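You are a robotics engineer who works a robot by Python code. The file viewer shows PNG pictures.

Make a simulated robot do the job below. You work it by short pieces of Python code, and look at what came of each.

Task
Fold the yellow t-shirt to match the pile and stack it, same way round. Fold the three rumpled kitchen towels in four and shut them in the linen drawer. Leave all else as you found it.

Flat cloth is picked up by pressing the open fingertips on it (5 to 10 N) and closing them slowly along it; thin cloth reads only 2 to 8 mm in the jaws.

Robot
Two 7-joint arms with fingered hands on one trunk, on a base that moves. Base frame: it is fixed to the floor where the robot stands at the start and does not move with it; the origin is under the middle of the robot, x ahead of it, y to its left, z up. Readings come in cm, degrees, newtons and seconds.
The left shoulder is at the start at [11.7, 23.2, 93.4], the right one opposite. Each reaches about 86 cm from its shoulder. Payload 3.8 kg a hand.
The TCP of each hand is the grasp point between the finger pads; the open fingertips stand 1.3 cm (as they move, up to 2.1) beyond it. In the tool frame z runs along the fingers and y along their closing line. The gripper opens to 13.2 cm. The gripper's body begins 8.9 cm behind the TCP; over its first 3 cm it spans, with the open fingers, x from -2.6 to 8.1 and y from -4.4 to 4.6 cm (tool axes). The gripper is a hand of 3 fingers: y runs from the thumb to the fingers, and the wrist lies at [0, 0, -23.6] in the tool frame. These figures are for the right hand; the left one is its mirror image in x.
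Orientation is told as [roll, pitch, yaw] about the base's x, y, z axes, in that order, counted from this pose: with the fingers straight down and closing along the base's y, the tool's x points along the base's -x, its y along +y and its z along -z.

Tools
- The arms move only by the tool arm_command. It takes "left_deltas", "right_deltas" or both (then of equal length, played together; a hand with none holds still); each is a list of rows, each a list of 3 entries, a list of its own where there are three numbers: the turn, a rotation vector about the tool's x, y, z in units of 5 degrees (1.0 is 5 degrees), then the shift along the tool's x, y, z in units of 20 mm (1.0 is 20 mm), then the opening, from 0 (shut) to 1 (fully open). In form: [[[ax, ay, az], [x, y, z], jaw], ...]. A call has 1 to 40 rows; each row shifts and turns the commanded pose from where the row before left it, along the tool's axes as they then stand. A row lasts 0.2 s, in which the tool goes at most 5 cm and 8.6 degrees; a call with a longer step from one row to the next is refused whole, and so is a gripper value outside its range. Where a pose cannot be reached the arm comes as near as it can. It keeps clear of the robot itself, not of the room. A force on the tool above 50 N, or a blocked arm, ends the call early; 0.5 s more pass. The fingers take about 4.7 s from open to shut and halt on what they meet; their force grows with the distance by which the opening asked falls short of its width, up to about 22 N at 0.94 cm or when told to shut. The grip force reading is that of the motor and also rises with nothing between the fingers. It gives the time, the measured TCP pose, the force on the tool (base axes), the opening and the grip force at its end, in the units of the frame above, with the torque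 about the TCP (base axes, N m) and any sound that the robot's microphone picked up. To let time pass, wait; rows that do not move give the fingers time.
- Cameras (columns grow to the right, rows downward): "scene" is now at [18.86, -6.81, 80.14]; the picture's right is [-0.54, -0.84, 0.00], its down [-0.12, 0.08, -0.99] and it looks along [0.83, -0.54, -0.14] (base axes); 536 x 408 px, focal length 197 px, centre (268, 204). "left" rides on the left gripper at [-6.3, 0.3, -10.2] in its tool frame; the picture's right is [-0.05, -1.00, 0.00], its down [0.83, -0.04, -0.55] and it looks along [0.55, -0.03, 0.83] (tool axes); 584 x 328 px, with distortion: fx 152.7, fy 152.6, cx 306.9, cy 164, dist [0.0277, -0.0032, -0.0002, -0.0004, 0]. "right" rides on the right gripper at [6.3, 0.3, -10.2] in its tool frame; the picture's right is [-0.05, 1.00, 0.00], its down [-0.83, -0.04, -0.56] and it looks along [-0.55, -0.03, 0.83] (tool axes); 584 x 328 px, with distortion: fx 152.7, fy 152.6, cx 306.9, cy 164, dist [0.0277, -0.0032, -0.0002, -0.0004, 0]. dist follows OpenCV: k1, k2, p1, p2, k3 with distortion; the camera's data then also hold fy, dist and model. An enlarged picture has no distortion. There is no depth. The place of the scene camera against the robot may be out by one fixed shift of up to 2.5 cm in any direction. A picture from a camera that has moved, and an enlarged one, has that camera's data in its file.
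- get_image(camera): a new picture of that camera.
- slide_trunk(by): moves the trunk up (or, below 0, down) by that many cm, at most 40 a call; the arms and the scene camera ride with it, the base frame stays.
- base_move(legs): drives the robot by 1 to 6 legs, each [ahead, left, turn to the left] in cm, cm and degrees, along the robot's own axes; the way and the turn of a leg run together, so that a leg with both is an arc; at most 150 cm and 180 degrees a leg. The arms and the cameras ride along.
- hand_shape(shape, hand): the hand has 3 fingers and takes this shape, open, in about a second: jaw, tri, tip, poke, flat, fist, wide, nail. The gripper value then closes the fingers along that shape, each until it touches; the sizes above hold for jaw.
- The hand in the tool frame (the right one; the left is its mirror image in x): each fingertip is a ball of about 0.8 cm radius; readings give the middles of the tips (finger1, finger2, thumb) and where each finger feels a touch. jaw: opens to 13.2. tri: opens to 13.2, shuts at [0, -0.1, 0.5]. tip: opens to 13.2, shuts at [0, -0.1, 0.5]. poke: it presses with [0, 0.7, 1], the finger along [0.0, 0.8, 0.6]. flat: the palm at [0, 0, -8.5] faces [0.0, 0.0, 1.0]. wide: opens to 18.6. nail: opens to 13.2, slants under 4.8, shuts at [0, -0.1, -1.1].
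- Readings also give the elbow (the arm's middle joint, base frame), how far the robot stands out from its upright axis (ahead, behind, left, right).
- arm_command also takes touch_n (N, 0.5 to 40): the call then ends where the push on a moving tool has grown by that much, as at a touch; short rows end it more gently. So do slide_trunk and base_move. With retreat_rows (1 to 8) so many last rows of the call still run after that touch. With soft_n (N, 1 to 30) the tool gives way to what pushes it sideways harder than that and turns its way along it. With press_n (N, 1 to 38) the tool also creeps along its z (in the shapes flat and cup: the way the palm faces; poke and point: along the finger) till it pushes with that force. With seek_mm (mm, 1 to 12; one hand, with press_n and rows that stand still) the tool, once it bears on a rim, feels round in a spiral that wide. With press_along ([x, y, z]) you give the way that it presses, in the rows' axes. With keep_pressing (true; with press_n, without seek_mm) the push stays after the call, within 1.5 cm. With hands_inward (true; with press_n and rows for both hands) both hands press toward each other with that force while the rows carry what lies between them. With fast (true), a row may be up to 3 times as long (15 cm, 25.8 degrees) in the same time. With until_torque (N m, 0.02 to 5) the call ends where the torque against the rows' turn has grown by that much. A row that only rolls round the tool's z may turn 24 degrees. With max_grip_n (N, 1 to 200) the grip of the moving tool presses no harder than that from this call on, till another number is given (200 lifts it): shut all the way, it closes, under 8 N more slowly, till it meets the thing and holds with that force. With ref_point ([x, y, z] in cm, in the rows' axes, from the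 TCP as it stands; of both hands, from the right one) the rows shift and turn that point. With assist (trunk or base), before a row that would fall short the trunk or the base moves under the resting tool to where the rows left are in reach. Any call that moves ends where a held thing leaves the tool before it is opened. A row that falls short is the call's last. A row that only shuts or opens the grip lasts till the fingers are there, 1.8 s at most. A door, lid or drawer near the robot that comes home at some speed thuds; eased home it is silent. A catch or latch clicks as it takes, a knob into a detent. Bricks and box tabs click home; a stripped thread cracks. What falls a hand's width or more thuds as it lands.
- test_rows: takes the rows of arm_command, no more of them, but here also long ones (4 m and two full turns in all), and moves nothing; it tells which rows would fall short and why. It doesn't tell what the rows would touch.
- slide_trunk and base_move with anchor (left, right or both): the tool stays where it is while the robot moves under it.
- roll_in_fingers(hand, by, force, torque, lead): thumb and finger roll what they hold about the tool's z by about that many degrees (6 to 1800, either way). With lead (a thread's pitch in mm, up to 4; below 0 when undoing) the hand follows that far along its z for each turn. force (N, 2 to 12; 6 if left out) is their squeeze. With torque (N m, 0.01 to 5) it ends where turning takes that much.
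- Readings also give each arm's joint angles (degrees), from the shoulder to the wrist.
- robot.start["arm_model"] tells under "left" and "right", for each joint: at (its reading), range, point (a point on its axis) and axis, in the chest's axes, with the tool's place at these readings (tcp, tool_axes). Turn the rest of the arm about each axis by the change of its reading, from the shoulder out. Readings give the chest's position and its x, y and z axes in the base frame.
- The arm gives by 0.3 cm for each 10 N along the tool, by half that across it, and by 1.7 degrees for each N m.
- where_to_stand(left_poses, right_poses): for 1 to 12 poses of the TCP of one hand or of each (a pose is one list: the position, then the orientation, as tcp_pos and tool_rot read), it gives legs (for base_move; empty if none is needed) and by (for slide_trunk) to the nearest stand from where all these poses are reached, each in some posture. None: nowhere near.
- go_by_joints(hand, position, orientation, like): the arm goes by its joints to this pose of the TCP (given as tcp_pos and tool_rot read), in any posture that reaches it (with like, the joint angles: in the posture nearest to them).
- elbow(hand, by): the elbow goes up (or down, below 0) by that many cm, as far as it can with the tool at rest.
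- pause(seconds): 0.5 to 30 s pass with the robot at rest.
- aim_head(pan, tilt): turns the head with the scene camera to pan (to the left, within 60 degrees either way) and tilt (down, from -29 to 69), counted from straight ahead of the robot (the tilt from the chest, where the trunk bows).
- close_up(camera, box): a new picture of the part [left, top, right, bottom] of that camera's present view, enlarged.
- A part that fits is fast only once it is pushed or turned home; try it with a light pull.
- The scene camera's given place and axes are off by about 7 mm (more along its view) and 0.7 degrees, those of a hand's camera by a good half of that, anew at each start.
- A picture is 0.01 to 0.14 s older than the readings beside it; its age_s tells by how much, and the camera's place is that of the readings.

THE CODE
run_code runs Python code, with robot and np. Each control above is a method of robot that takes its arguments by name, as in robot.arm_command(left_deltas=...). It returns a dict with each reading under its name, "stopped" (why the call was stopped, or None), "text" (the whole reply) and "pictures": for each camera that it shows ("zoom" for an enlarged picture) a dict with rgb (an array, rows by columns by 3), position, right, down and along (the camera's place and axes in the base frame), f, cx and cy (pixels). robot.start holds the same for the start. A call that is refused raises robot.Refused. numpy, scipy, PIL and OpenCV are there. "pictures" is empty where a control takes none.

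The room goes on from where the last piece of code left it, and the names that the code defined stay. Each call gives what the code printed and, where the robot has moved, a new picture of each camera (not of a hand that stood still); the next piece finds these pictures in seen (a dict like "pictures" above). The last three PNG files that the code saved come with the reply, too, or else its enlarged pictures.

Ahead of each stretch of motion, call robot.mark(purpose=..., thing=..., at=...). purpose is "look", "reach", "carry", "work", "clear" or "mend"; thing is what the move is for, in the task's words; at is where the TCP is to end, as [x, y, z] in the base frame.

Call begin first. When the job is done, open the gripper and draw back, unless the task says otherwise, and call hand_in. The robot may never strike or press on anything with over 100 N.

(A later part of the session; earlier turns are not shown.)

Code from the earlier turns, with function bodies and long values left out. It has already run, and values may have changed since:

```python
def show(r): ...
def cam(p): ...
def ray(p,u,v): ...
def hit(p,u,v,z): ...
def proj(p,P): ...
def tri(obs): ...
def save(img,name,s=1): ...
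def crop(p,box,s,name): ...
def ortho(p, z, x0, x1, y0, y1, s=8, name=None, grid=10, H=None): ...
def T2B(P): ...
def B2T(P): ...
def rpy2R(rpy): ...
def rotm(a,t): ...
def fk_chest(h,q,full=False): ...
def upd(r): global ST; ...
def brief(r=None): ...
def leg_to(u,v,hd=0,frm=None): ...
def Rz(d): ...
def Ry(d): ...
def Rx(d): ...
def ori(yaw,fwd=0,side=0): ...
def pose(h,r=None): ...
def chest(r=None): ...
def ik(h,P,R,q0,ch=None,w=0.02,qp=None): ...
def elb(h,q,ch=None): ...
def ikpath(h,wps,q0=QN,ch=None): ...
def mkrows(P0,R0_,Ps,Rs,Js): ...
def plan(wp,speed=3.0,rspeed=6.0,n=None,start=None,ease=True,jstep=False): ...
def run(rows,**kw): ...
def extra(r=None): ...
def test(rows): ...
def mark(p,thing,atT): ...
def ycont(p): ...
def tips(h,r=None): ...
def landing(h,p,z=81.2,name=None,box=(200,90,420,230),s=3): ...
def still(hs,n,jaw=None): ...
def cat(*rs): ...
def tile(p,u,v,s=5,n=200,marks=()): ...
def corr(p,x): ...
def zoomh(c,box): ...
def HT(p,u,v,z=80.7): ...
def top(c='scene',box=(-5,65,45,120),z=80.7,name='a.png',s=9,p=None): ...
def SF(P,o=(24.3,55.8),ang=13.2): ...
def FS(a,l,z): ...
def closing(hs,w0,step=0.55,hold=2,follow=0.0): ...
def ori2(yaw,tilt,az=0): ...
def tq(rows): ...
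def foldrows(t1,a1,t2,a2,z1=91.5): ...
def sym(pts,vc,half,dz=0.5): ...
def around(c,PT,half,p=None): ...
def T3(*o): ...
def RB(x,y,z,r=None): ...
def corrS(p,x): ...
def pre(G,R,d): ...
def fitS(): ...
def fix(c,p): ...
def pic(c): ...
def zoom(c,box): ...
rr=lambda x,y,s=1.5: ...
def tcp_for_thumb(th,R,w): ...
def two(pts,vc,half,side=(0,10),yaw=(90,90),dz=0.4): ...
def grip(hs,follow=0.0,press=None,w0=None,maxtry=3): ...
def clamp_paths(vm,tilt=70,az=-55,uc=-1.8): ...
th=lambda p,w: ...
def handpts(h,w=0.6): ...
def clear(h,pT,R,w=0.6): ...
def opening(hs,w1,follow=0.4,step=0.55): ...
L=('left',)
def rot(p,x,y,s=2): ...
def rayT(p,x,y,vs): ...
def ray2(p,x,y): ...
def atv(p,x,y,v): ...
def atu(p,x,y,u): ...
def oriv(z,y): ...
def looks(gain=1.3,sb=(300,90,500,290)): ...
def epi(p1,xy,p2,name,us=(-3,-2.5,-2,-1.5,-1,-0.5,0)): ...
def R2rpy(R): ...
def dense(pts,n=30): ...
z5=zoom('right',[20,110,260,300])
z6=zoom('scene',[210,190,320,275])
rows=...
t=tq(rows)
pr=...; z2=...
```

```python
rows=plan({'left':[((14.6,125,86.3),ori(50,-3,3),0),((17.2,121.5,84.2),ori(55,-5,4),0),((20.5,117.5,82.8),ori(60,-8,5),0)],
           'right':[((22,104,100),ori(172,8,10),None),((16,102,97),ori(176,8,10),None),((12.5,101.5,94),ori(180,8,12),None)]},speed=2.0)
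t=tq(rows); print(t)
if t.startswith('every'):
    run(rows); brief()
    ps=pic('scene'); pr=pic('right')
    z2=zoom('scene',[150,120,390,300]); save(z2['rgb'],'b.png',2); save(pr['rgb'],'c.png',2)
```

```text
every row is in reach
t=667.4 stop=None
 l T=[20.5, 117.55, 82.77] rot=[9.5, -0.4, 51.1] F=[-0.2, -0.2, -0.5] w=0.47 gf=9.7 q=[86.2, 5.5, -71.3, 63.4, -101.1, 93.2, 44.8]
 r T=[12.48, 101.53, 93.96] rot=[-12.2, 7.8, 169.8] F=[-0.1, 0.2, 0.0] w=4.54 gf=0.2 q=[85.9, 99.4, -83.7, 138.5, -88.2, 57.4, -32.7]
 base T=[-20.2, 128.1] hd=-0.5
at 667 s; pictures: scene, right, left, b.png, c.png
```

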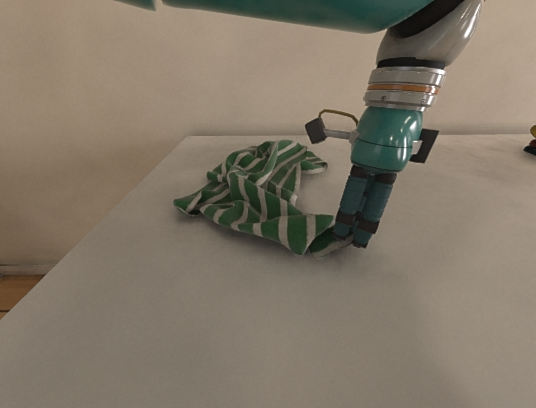

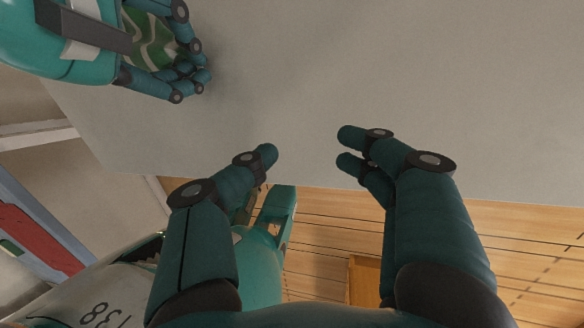

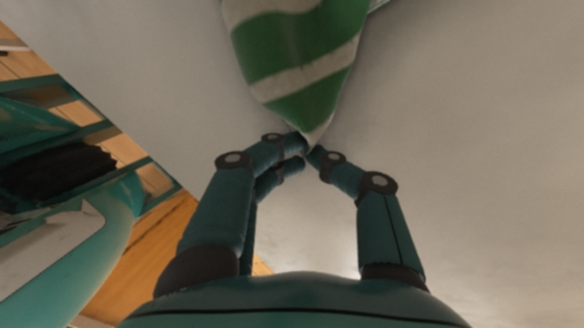

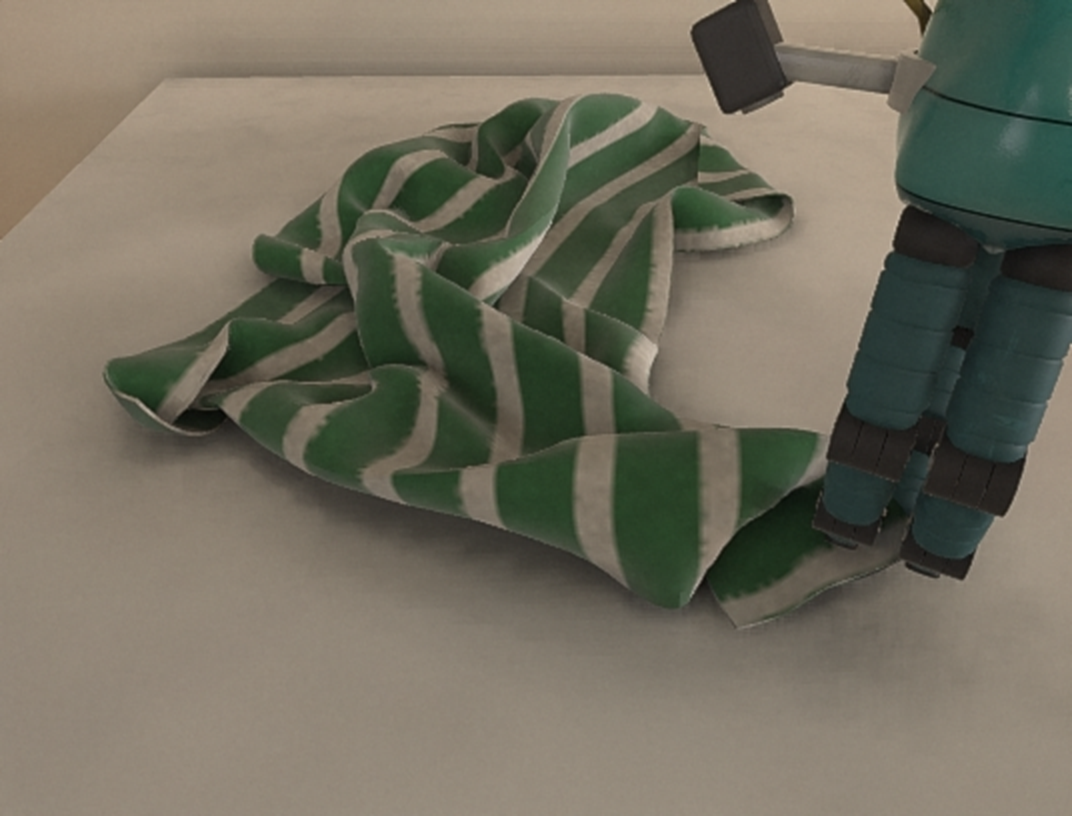

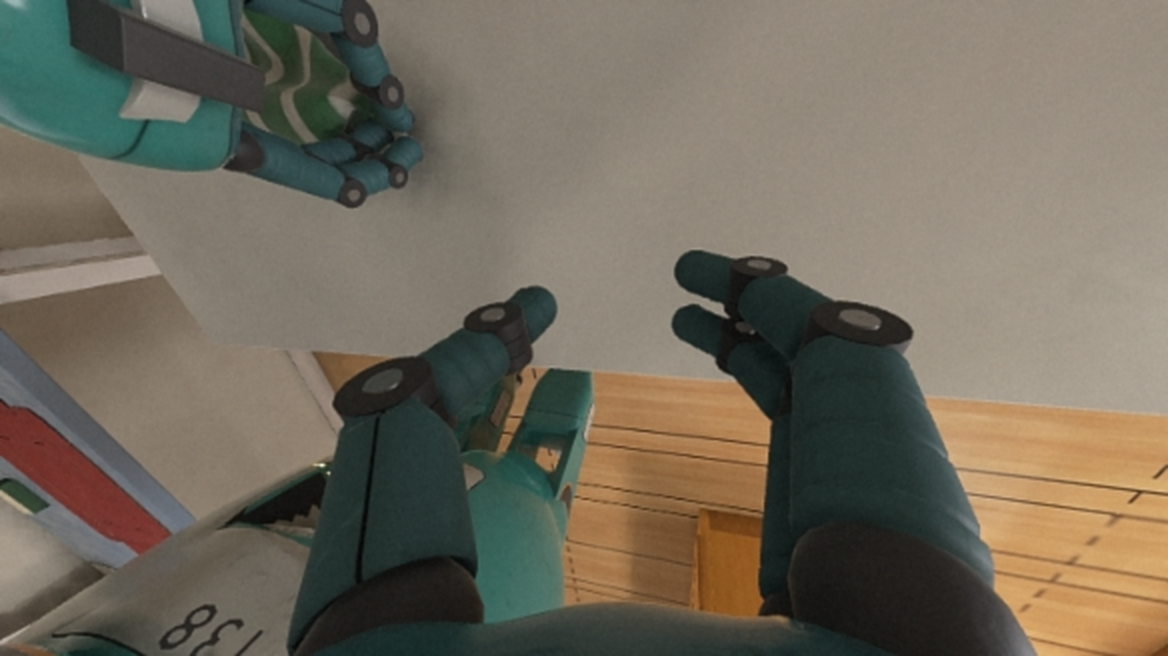

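```python
z6=zoom('scene',[280,200,370,270]); z7=zoom('scene',[165,175,235,228])
save(z6['rgb'],'a.png',2); save(z7['rgb'],'b.png',2)
print(HT(z2,369,314,80.8),HT(z2,342,302,81),HT(z2,55,192,82.5))
```

```text
[ 18.16 122.67  80.8 ] [ 18.86 124.13  81.  ] [ 27.6  143.69  82.5 ]
at 667 s; pictures: a.png, b.png
```

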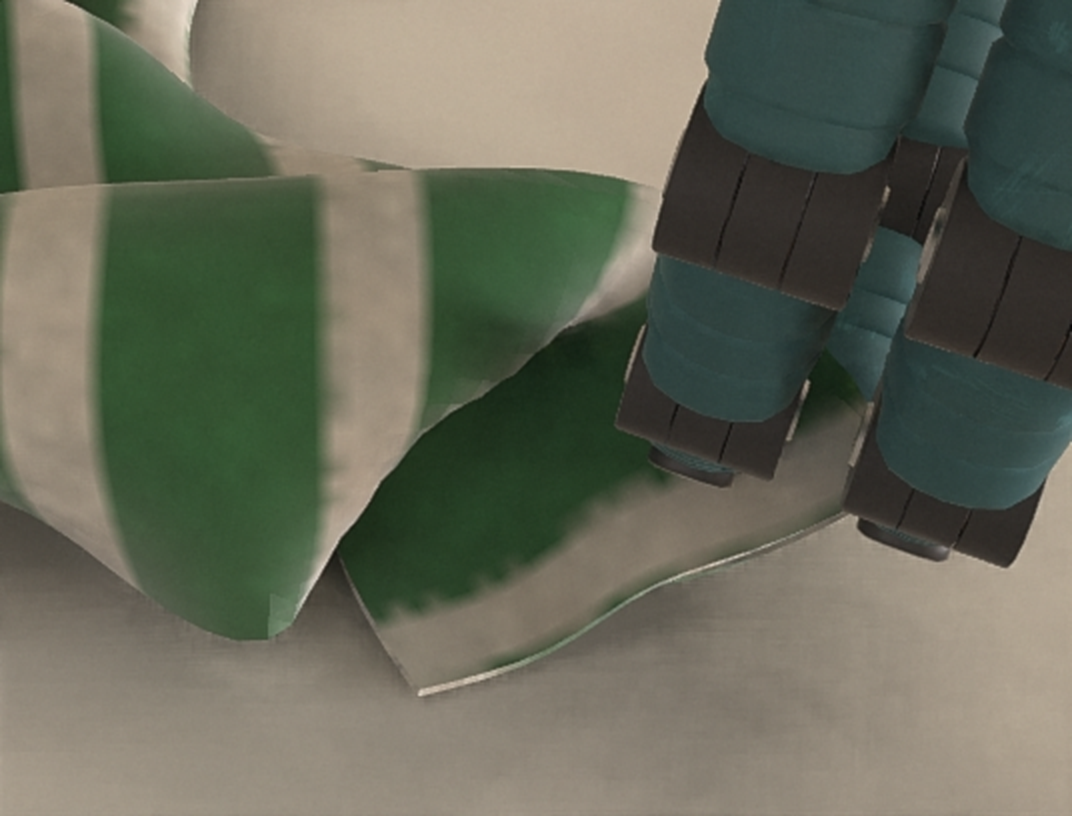

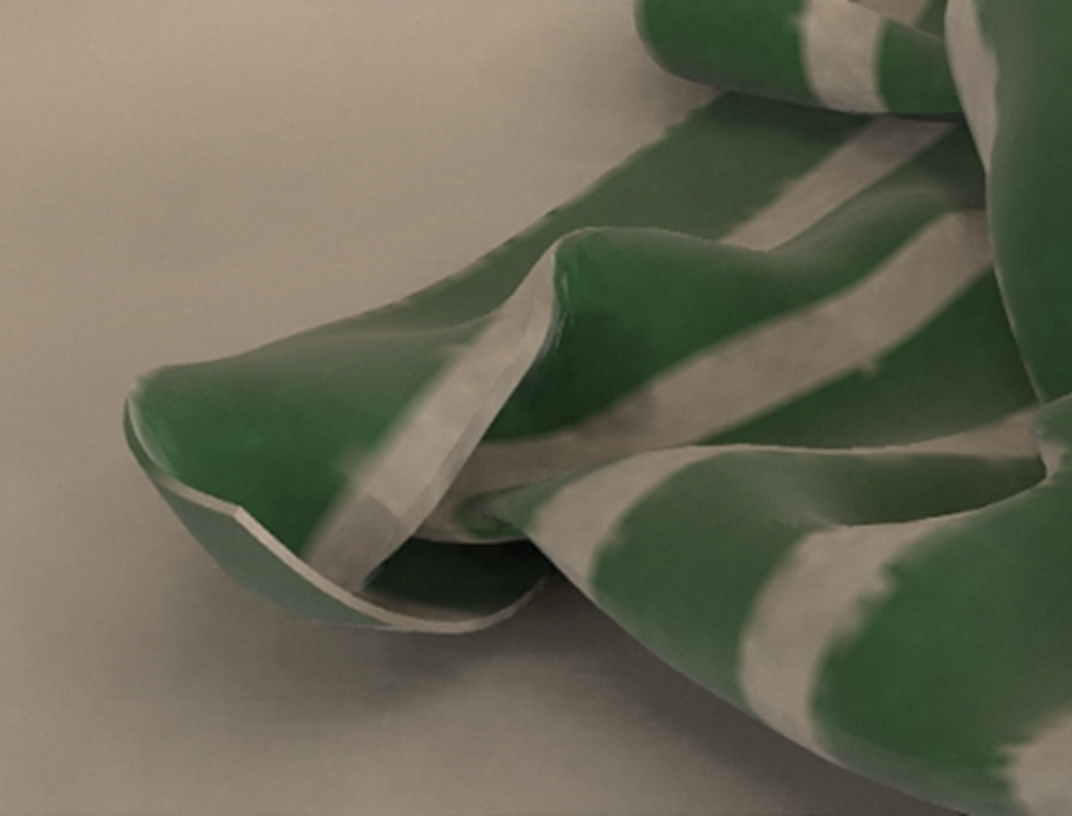

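```python
mark('clear','green kitchen towel',(20.5,117.5,88))
run(opening(L,3.0,follow=0.3))
mark('reach','green kitchen towel',(24.5,141.5,92))
rows=plan({'left':[((20.8,117.2,87),None,3.0),((21,123,93.5),ori(60,0,0),3.0),((22.5,135,95),ori(55,4,0),3.0),((24.0,141.5,92),ori(50,6,0),3.0)]},speed=3.0)
t=tq(rows); print(t)
if t.startswith('every'):
    run(rows); brief()
    ps=pic('scene'); pl=pic('left')
    z2=zoom('scene',[140,120,380,300]); save(z2['rgb'],'b.png',2); save(pl['rgb'],'c.png',2)
```

```text
every row is in reach
t=671.9 stop=None
 l T=[23.99, 141.43, 91.9] rot=[-4.6, -3.6, 40.9] F=[-0.1, -0.3, -0.4] w=2.99 gf=0.1 q=[76.9, 52.7, -60.6, 111.6, -102.9, 92.7, 33.6]
 r T=[12.5, 101.5, 93.99] rot=[-12.2, 7.8, 169.7] F=[-0.2, 0.4, 0.1] w=4.54 gf=0.1 q=[85.8, 99.3, -83.7, 138.4, -88.2, 57.4, -32.7]
 base T=[-20.2, 128.1] hd=-0.5
at 672 s; pictures: scene, left, b.png, c.png
```

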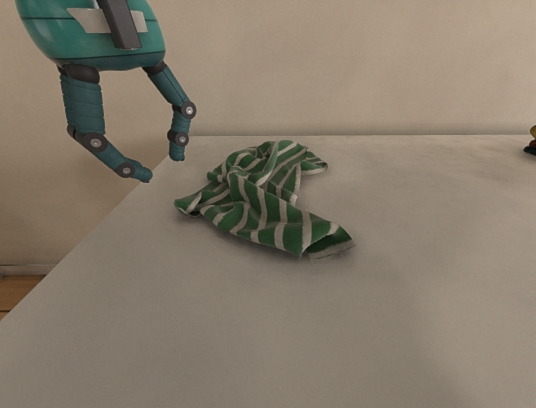

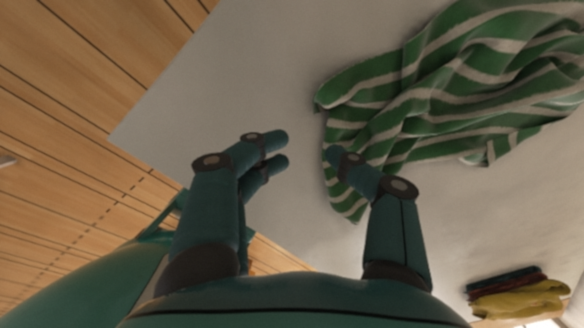

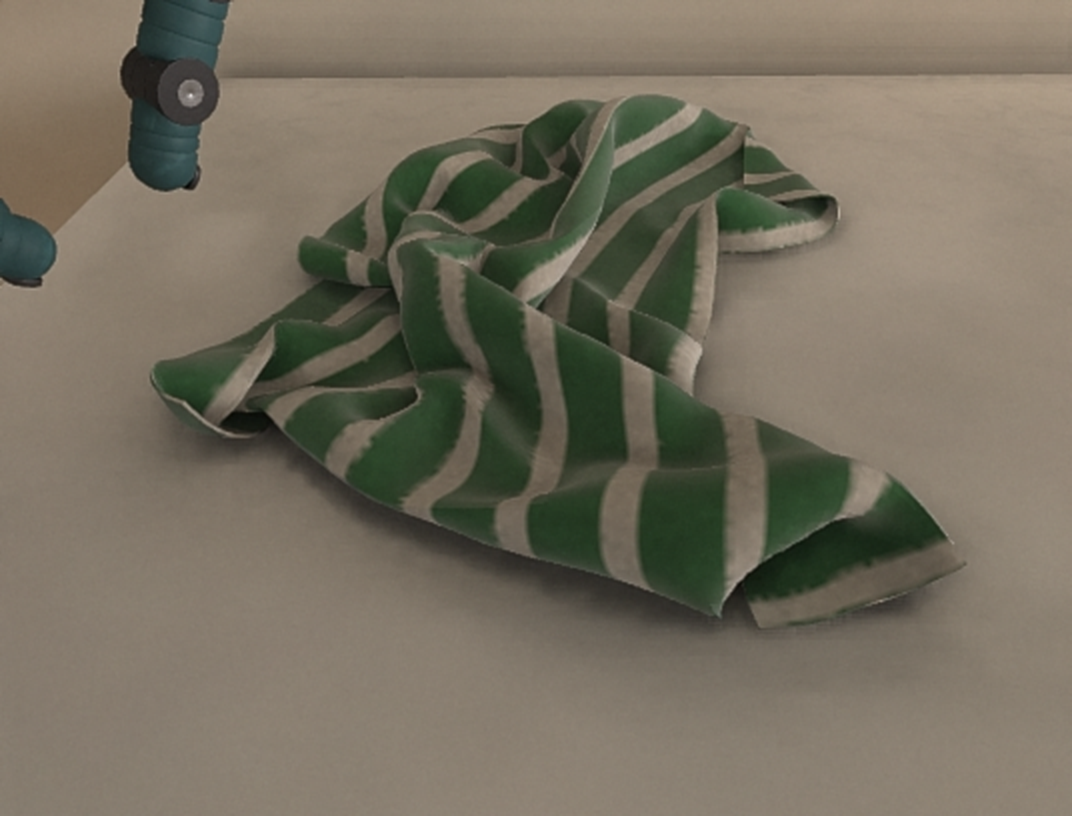

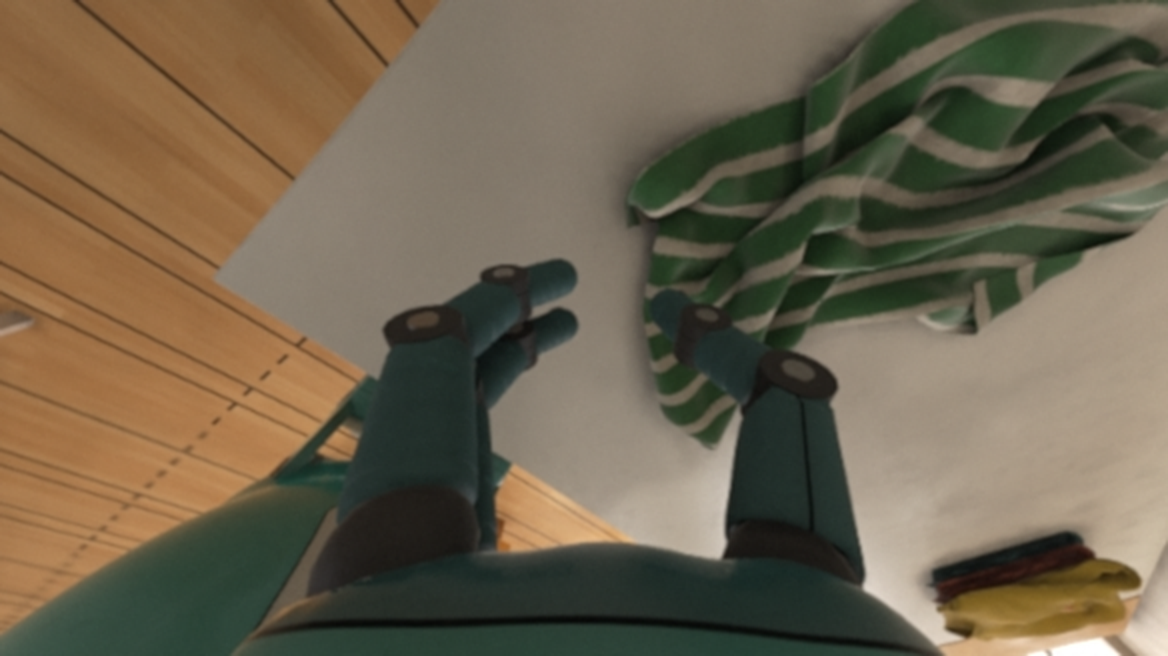

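```python
z7=zoom('scene',[165,180,225,226]); z8=zoom('left',[285,75,375,135]); z6=zoom('scene',[285,210,365,271])
save(z7['rgb'],'a.png',2); save(z8['rgb'],'b.png',2); save(z6['rgb'],'c.png',2)
```

```text
at 672 s; pictures: a.png, b.png, c.png
```

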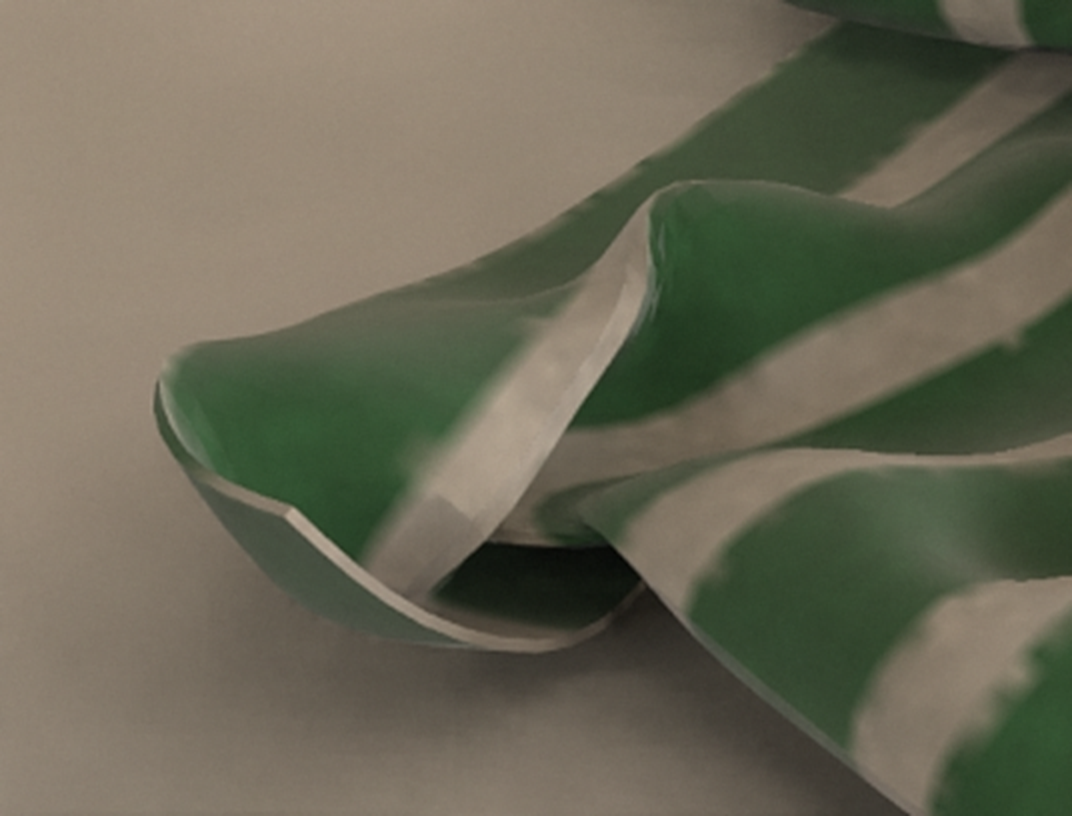

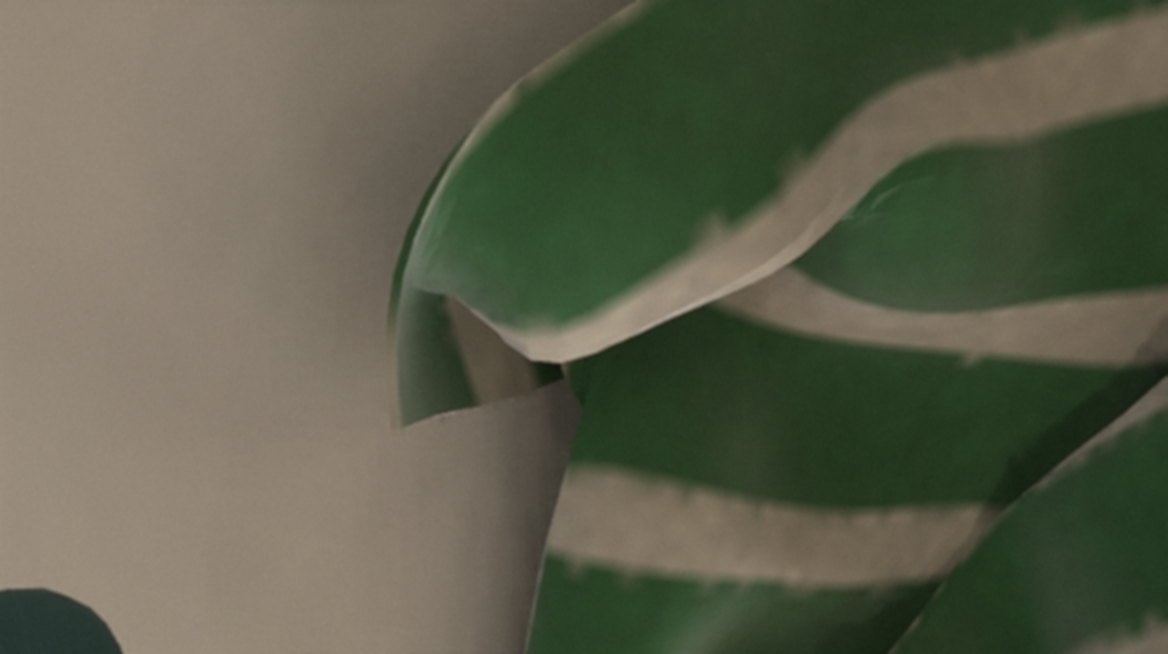

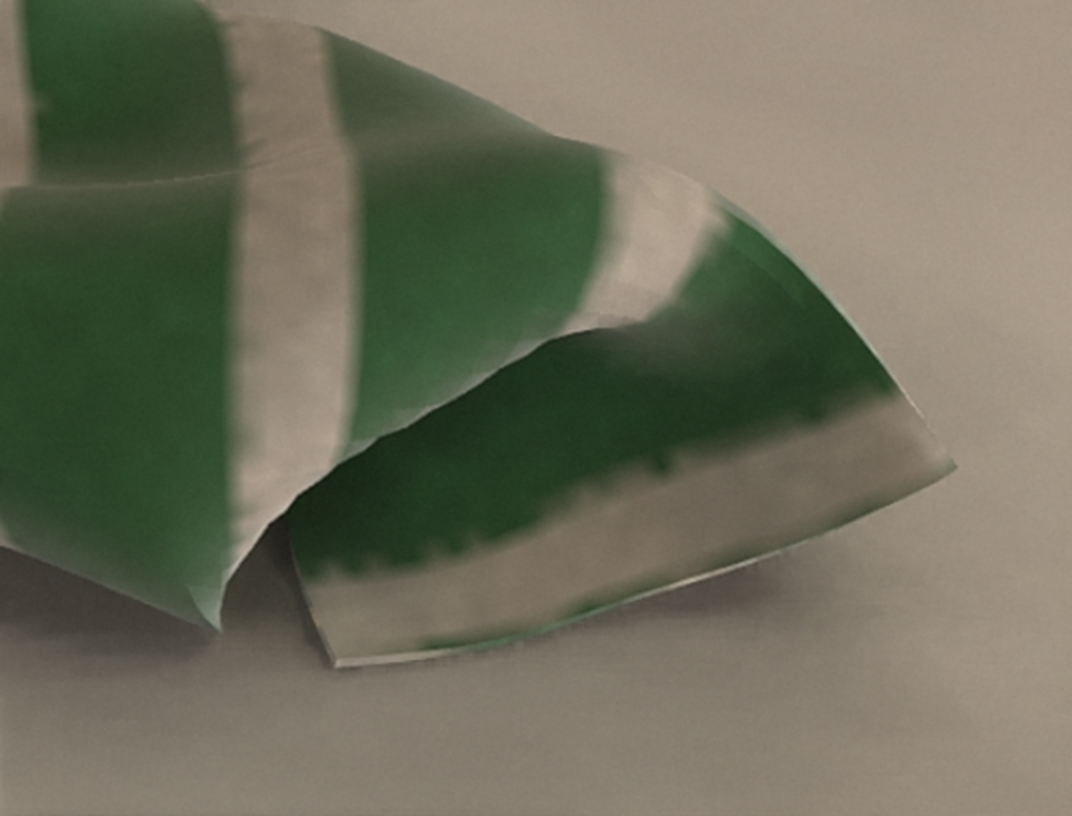

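```python
def curve3(pa,A,pb,Bc):
    Hd=dense(Bc,15)
    for a in A:
        res=[(T3((pa,a[0]/2,a[1]/2),(pb,b[0]/2,b[1]/2)),b.round()) for b in Hd]
        print(a,min(res,key=lambda r:r[0][1][0]))
print('tip',T3((z7,145,256.5),(z8,200,214)))
print('hem'); curve3(z7,[(205,480),(160,400),(185,350),(400,292),(640,162)],z8,[(400,428),(398,320),(420,230),(470,140),(530,70),(640,0)])
print('short'); curve3(z7,[(365,575),(450,630),(530,648)],z8,[(400,428),(480,405),(565,380)])
print('ridge'); curve3(z8,[(560,360),(700,305),(800,255),(880,180)],z7,[(400,610),(470,560),(520,490),(570,425),(630,340),(655,280),(650,210)])
for n,p,z in [('A',(338,665),80.7),('kink',(957,467),81.3),('hem mid',(600,610),80.9),('edge',(290,520),80.7),('pleat tip',(218,632),81.5),('pleat1',(400,430),82.3),('pleat2',(560,335),82.6),('green',(450,490),80.8)]:
    print(n,HT(z6,p[0]/2,p[1]/2,z).round(1))
print(B2T(z6['position']))
```

```text
tip (array([ 25.5, 141.7,  83.3]), [0.07, 0.07])
hem
(205, 480) ((array([ 26.9, 143.1,  82.7]), [0.06, 0.06]), array([418., 236.]))
(160, 400) ((array([ 26.9, 143.3,  83.5]), [0.05, 0.05]), array([420., 230.]))
(185, 350) ((array([ 25.9, 142.4,  84.7]), [0.01, 0.01]), array([399., 382.]))
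(400, 292) ((array([ 30.5, 143.1,  82. ]), [0.37, 0.37]), array([640.,   0.]))
(640, 162) ((array([ 31. , 142. ,  82.5]), [1.67, 1.67]), array([640.,   0.]))
short
(365, 575) ((array([ 25.7, 141.3,  82.5]), [0.0, 0.0]), array([411., 425.]))
(450, 630) ((array([ 26. , 140.9,  81.6]), [0.01, 0.01]), array([446., 415.]))
(530, 648) ((array([ 26.6, 140.5,  81. ]), [0.01, 0.01]), array([492., 401.]))
ridge
(560, 360) ((array([ 27.5, 140.7,  82. ]), [0.0, 0.0]), array([516., 495.]))
(700, 305) ((array([ 29.2, 140.3,  82.2]), [0.01, 0.01]), array([609., 370.]))
(800, 255) ((array([ 30.4, 140.1,  82.4]), [0.0, 0.0]), array([655., 280.]))
(880, 180) ((array([ 31.4, 140.4,  82.6]), [0.06, 0.06]), array([650., 210.]))
A [ 18.2 123.3  80.7]
kink [ 20.2 116.7  81.3]
hem mid [ 18.7 120.7  80.9]
edge [ 20.  123.4  80.7]
pleat tip [ 18.  124.5  81.5]
pleat1 [ 19.8 122.6  82.3]
pleat2 [ 20.8 120.9  82.6]
green [ 20.3 121.8  80.8]
[  1.99 128.83 101.42]
at 672 s; pictures: none, as the robot has not moved
```

```python
RB_=ori(45,0,0)
pB=tcp_for_thumb((27.1,141.1,85.3),RB_,2.4); print(pB)
mark('reach','green kitchen towel',pB)
rows=plan({'left':[((pB[0]-0.3,pB[1],88.5),ori(46,1,0),2.4),(pB,RB_,2.4)],
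           'right':[((15,110,93),ori(190,5,6),4.5),((17,117,91),ori(200,4,3),4.5)]},speed=2.5)
t=tq(rows); print(t)
if t.startswith('every'):
    run(rows); brief()
    z7=zoom('scene',[145,160,235,229]); z8=zoom('left',[255,95,375,175])
    save(z7['rgb'],'a.png',2); save(z8['rgb'],'b.png',2)
    print([B2T(x).round(1) for x in tips('left')])
```

```text
(np.float64(25.65043109856758), np.float64(142.54956890143242), np.float64(85.72))
every row is in reach
t=674.1 stop=None
 l T=[25.65, 142.62, 85.73] rot=[0.0, -0.2, 35.8] F=[0.0, -0.1, -0.4] w=2.45 gf=0.1 q=[73.3, 49.4, -64.0, 100.6, -103.4, 88.9, 20.3]
 r T=[16.86, 117.05, 90.97] rot=[-1.4, 4.8, -169.0] F=[-0.1, 0.6, -0.1] w=4.54 gf=0.0 q=[95.9, 58.0, -86.7, 124.2, -95.2, 72.2, -23.6]
 base T=[-20.2, 128.1] hd=-0.5
[array([ 25.1, 144.9,  85.3]), array([ 23.4, 143.2,  85.2]), array([ 27.2, 141.2,  85.4])]
at 674 s; pictures: scene, right, left, a.png, b.png
```

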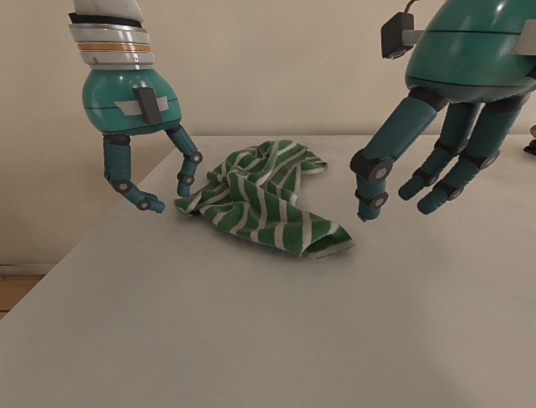

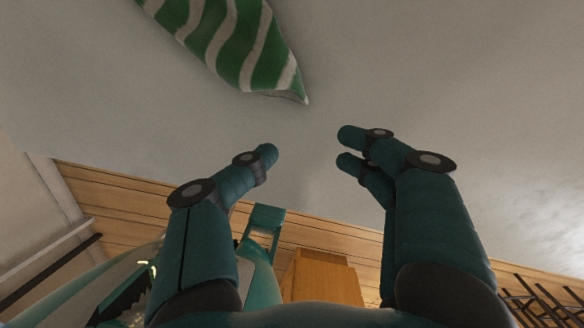

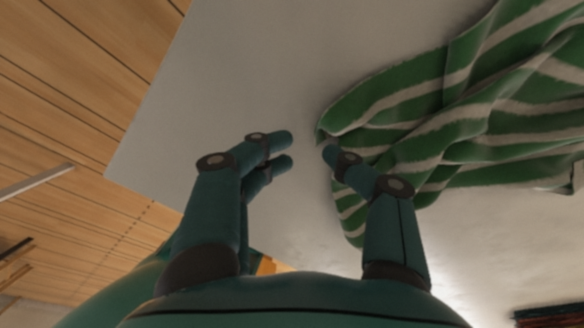

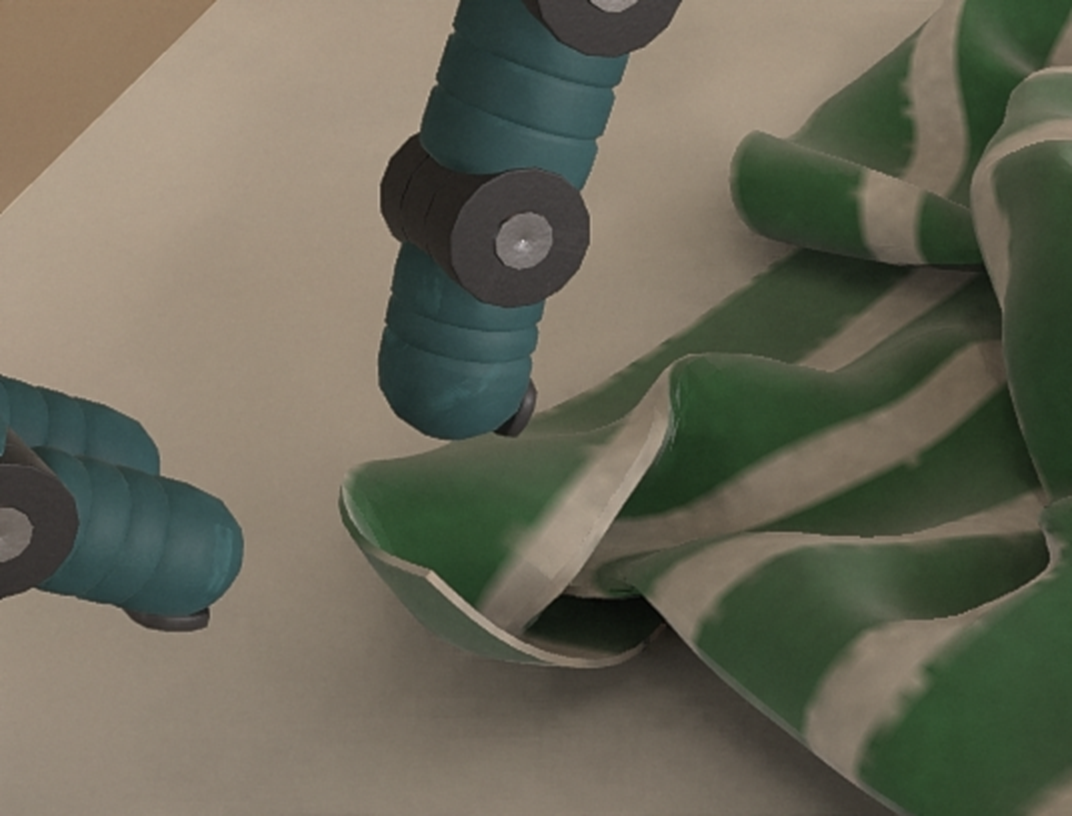

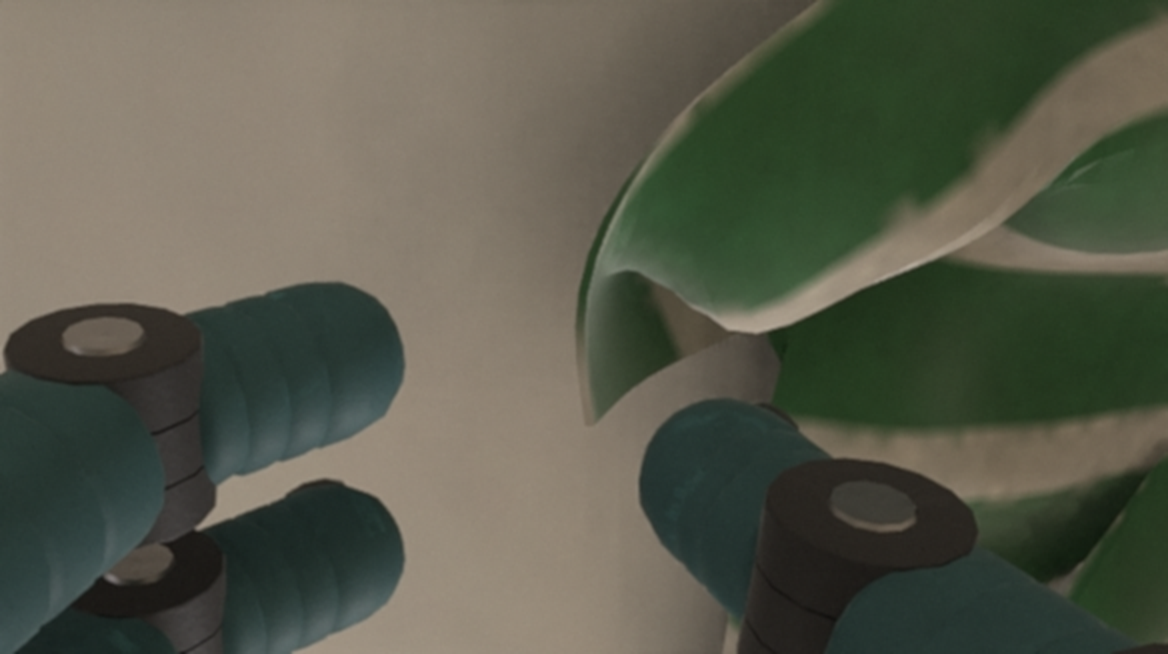

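```python
print('tip',T3((z7,431/2,573/2),(z8,592/2,425/2)))
print('thumb',T3((z7,455/2,368/2),(z8,720/2,478/2)))
print('f2',T3((z7,175/2,548/2),(z8,328/2,555/2)))
print('hem'); curve3(z7,[(368,548),(342,495),(360,462)],z8,[(592,425),(585,340),(597,262),(635,185),(700,95)])
print('short'); curve3(z7,[(485,620),(545,657),(600,662)],z8,[(592,425),(640,380),(680,357),(740,335)])
print('ridge'); curve3(z8,[(740,330),(860,290),(960,245)],z7,[(505,635),(560,590),(600,535),(650,460),(672,410)])
```

```text
tip (array([ 25.7, 141.7,  83.3]), [0.05, 0.05])
thumb (array([ 27. , 141.3,  85.5]), [0.01, 0.01])
f2 (array([ 23.2, 143.3,  85.5]), [0.02, 0.02])
hem
(368, 548) ((array([ 26.9, 143.1,  82.8]), [0.06, 0.06]), array([597., 262.]))
(342, 495) ((array([ 27. , 143.3,  83.5]), [0.04, 0.04]), array([596., 268.]))
(360, 462) ((array([ 26.3, 142.6,  84.5]), [0.0, 0.0]), array([589., 389.]))
short
(485, 620) ((array([ 25.8, 141.3,  82.4]), [0.0, 0.0]), array([613., 406.]))
(545, 657) ((array([ 26.2, 140.9,  81.4]), [0.0, 0.0]), array([654., 372.]))
(600, 662) ((array([ 26.8, 140.5,  80.8]), [0.0, 0.0]), array([706., 348.]))
ridge
(740, 330) ((array([ 27.5, 140.9,  81.8]), [0.01, 0.01]), array([571., 574.]))
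(860, 290) ((array([ 28.9, 140.5,  82.1]), [0.02, 0.02]), array([625., 498.]))
(960, 245) ((array([ 30.1, 140.3,  82.3]), [0.01, 0.01]), array([661., 435.]))
at 674 s; pictures: none, as the robot has not moved
```

```python
mark('reach','green kitchen towel',(25.7,142.6,82.2))
rows=plan({'left':[((25.75,142.62,82.2),None,None)]},speed=1.2)
run(rows,touch_n=6); brief()
z7=zoom('scene',[145,170,235,239]); save(z7['rgb'],'a.png',2)
grip(L,follow=0.33)
z7=zoom('scene',[145,170,235,239]); z8=zoom('left',[255,95,375,175])
save(z7['rgb'],'b.png',2); save(z8['rgb'],'c.png',2)
```

```text
t=676.0 stop=None
 l T=[25.74, 142.59, 82.18] rot=[0.0, -0.2, 35.9] F=[-0.2, -0.4, 0.0] w=2.45 gf=0.0 q=[70.7, 47.7, -65.9, 98.1, -106.6, 85.7, 19.2]
 r T=[16.87, 117.01, 90.96] rot=[-1.4, 4.9, -169.1] F=[0.1, 0.4, -0.3] w=4.54 gf=0.1 q=[95.8, 58.1, -86.7, 124.3, -95.3, 72.1, -23.6]
 base T=[-20.2, 128.1] hd=-0.5
t=678.3 stop=None
 l T=[26.19, 142.18, 82.27] rot=[0.0, -0.2, 35.9] F=[-0.2, -0.2, -0.6] w=0.00 gf=22.0 q=[71.2, 46.8, -65.9, 96.8, -106.6, 85.8, 18.9]
 r T=[16.87, 117.02, 90.96] rot=[-1.4, 4.9, -169.1] F=[-0.2, 0.5, -0.2] w=4.54 gf=0.1 q=[95.8, 58.1, -86.7, 124.3, -95.3, 72.1, -23.6]
 base T=[-20.2, 128.1] hd=-0.5
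at 678 s; pictures: scene, left, a.png, b.png, c.png
```

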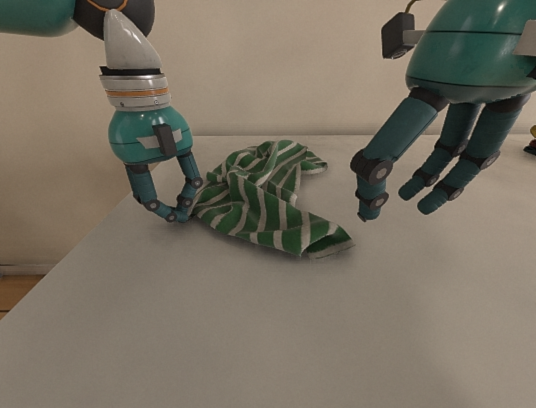

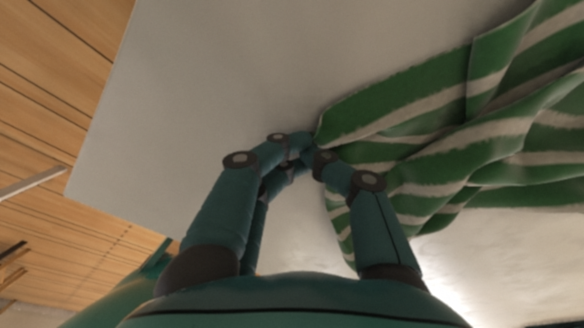

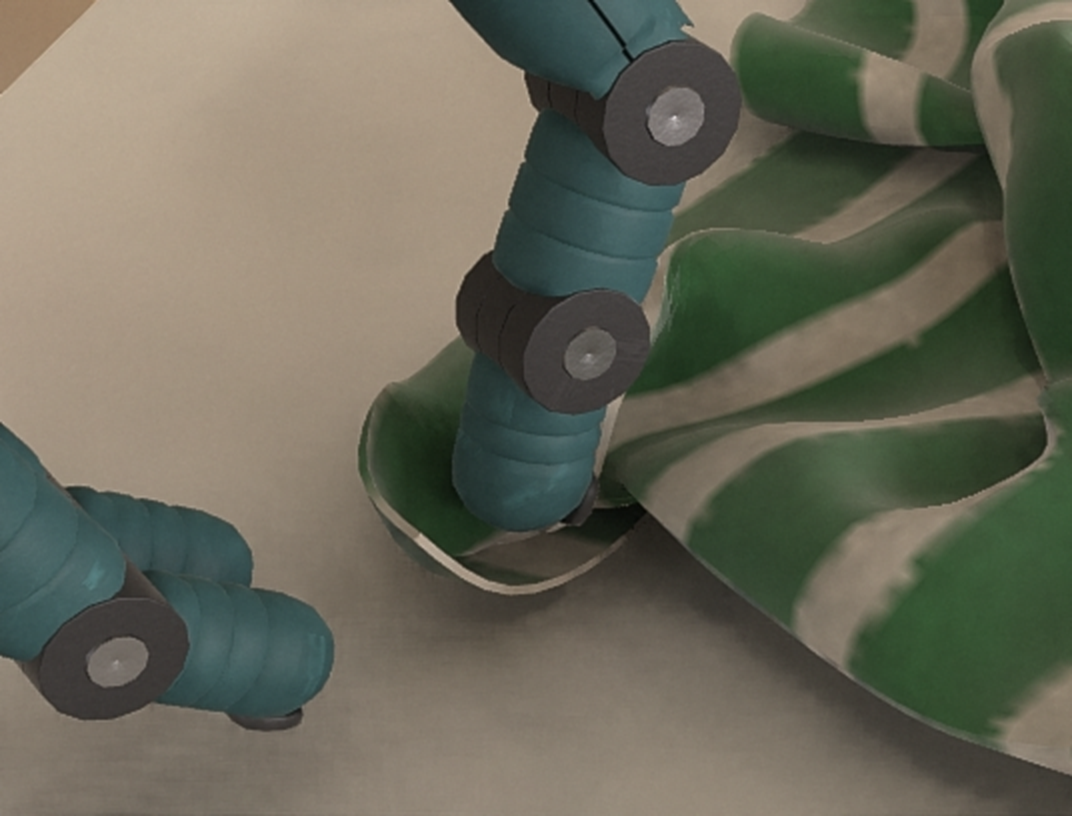

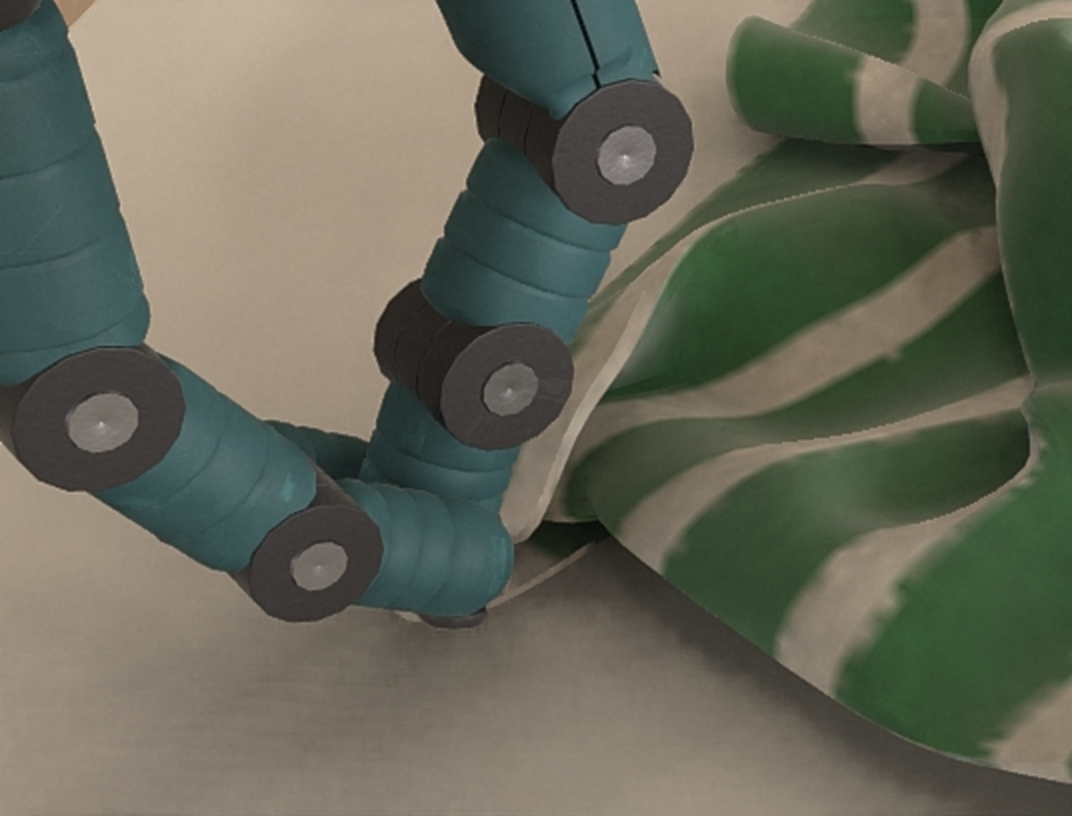

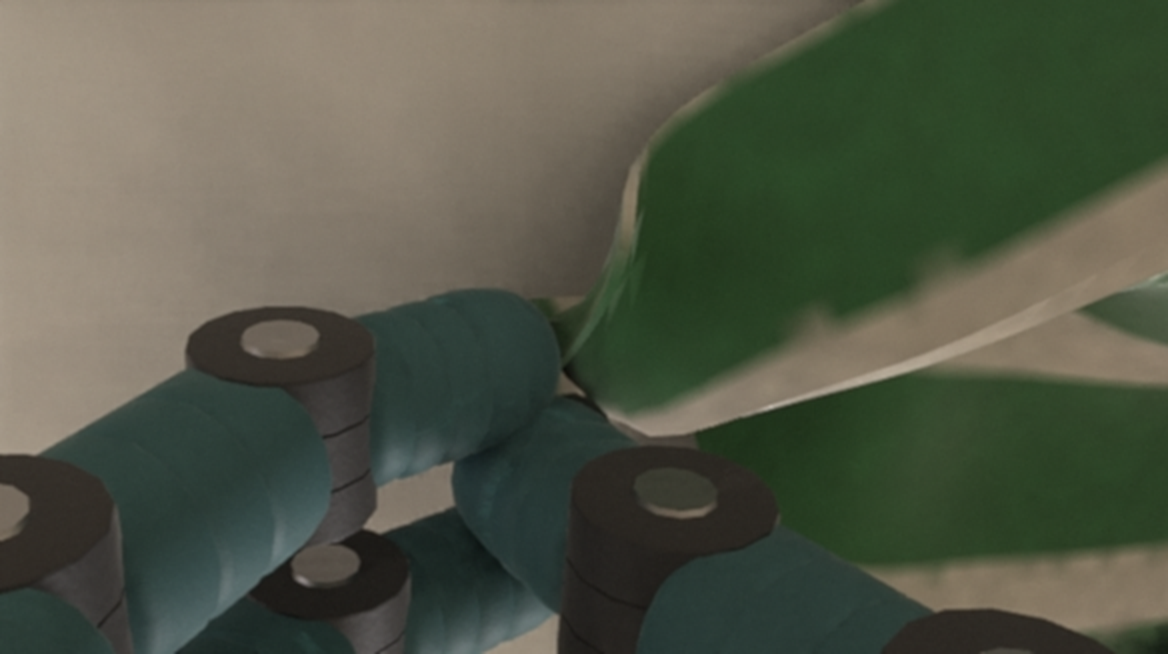

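```python
mark('mend','green kitchen towel',(25.7,142.6,82.3))
run(opening(L,3.8,follow=-0.2)); brief()
z7=zoom('scene',[135,170,235,246]); z8=zoom('left',[245,90,385,180])
save(z7['rgb'],'b.png',2); save(z8['rgb'],'c.png',2)
print([B2T(x).round(1) for x in tips('left')])
```

```text
t=680.2 stop=None
 l T=[25.73, 142.62, 82.19] rot=[0.0, -0.2, 35.9] F=[0.0, -0.4, -0.4] w=3.78 gf=0.1 q=[70.6, 47.8, -65.8, 98.2, -106.6, 85.7, 19.2]
 r T=[16.87, 117.01, 90.96] rot=[-1.4, 4.9, -169.1] F=[0.0, 0.4, -0.2] w=4.54 gf=0.1 q=[95.8, 58.1, -86.7, 124.3, -95.3, 72.1, -23.6]
 base T=[-20.2, 128.1] hd=-0.5
[array([ 24.7, 145.4,  81.7]), array([ 23. , 143.7,  81.6]), array([ 27.7, 140.7,  81.7])]
at 680 s; pictures: scene, left, b.png, c.png
```

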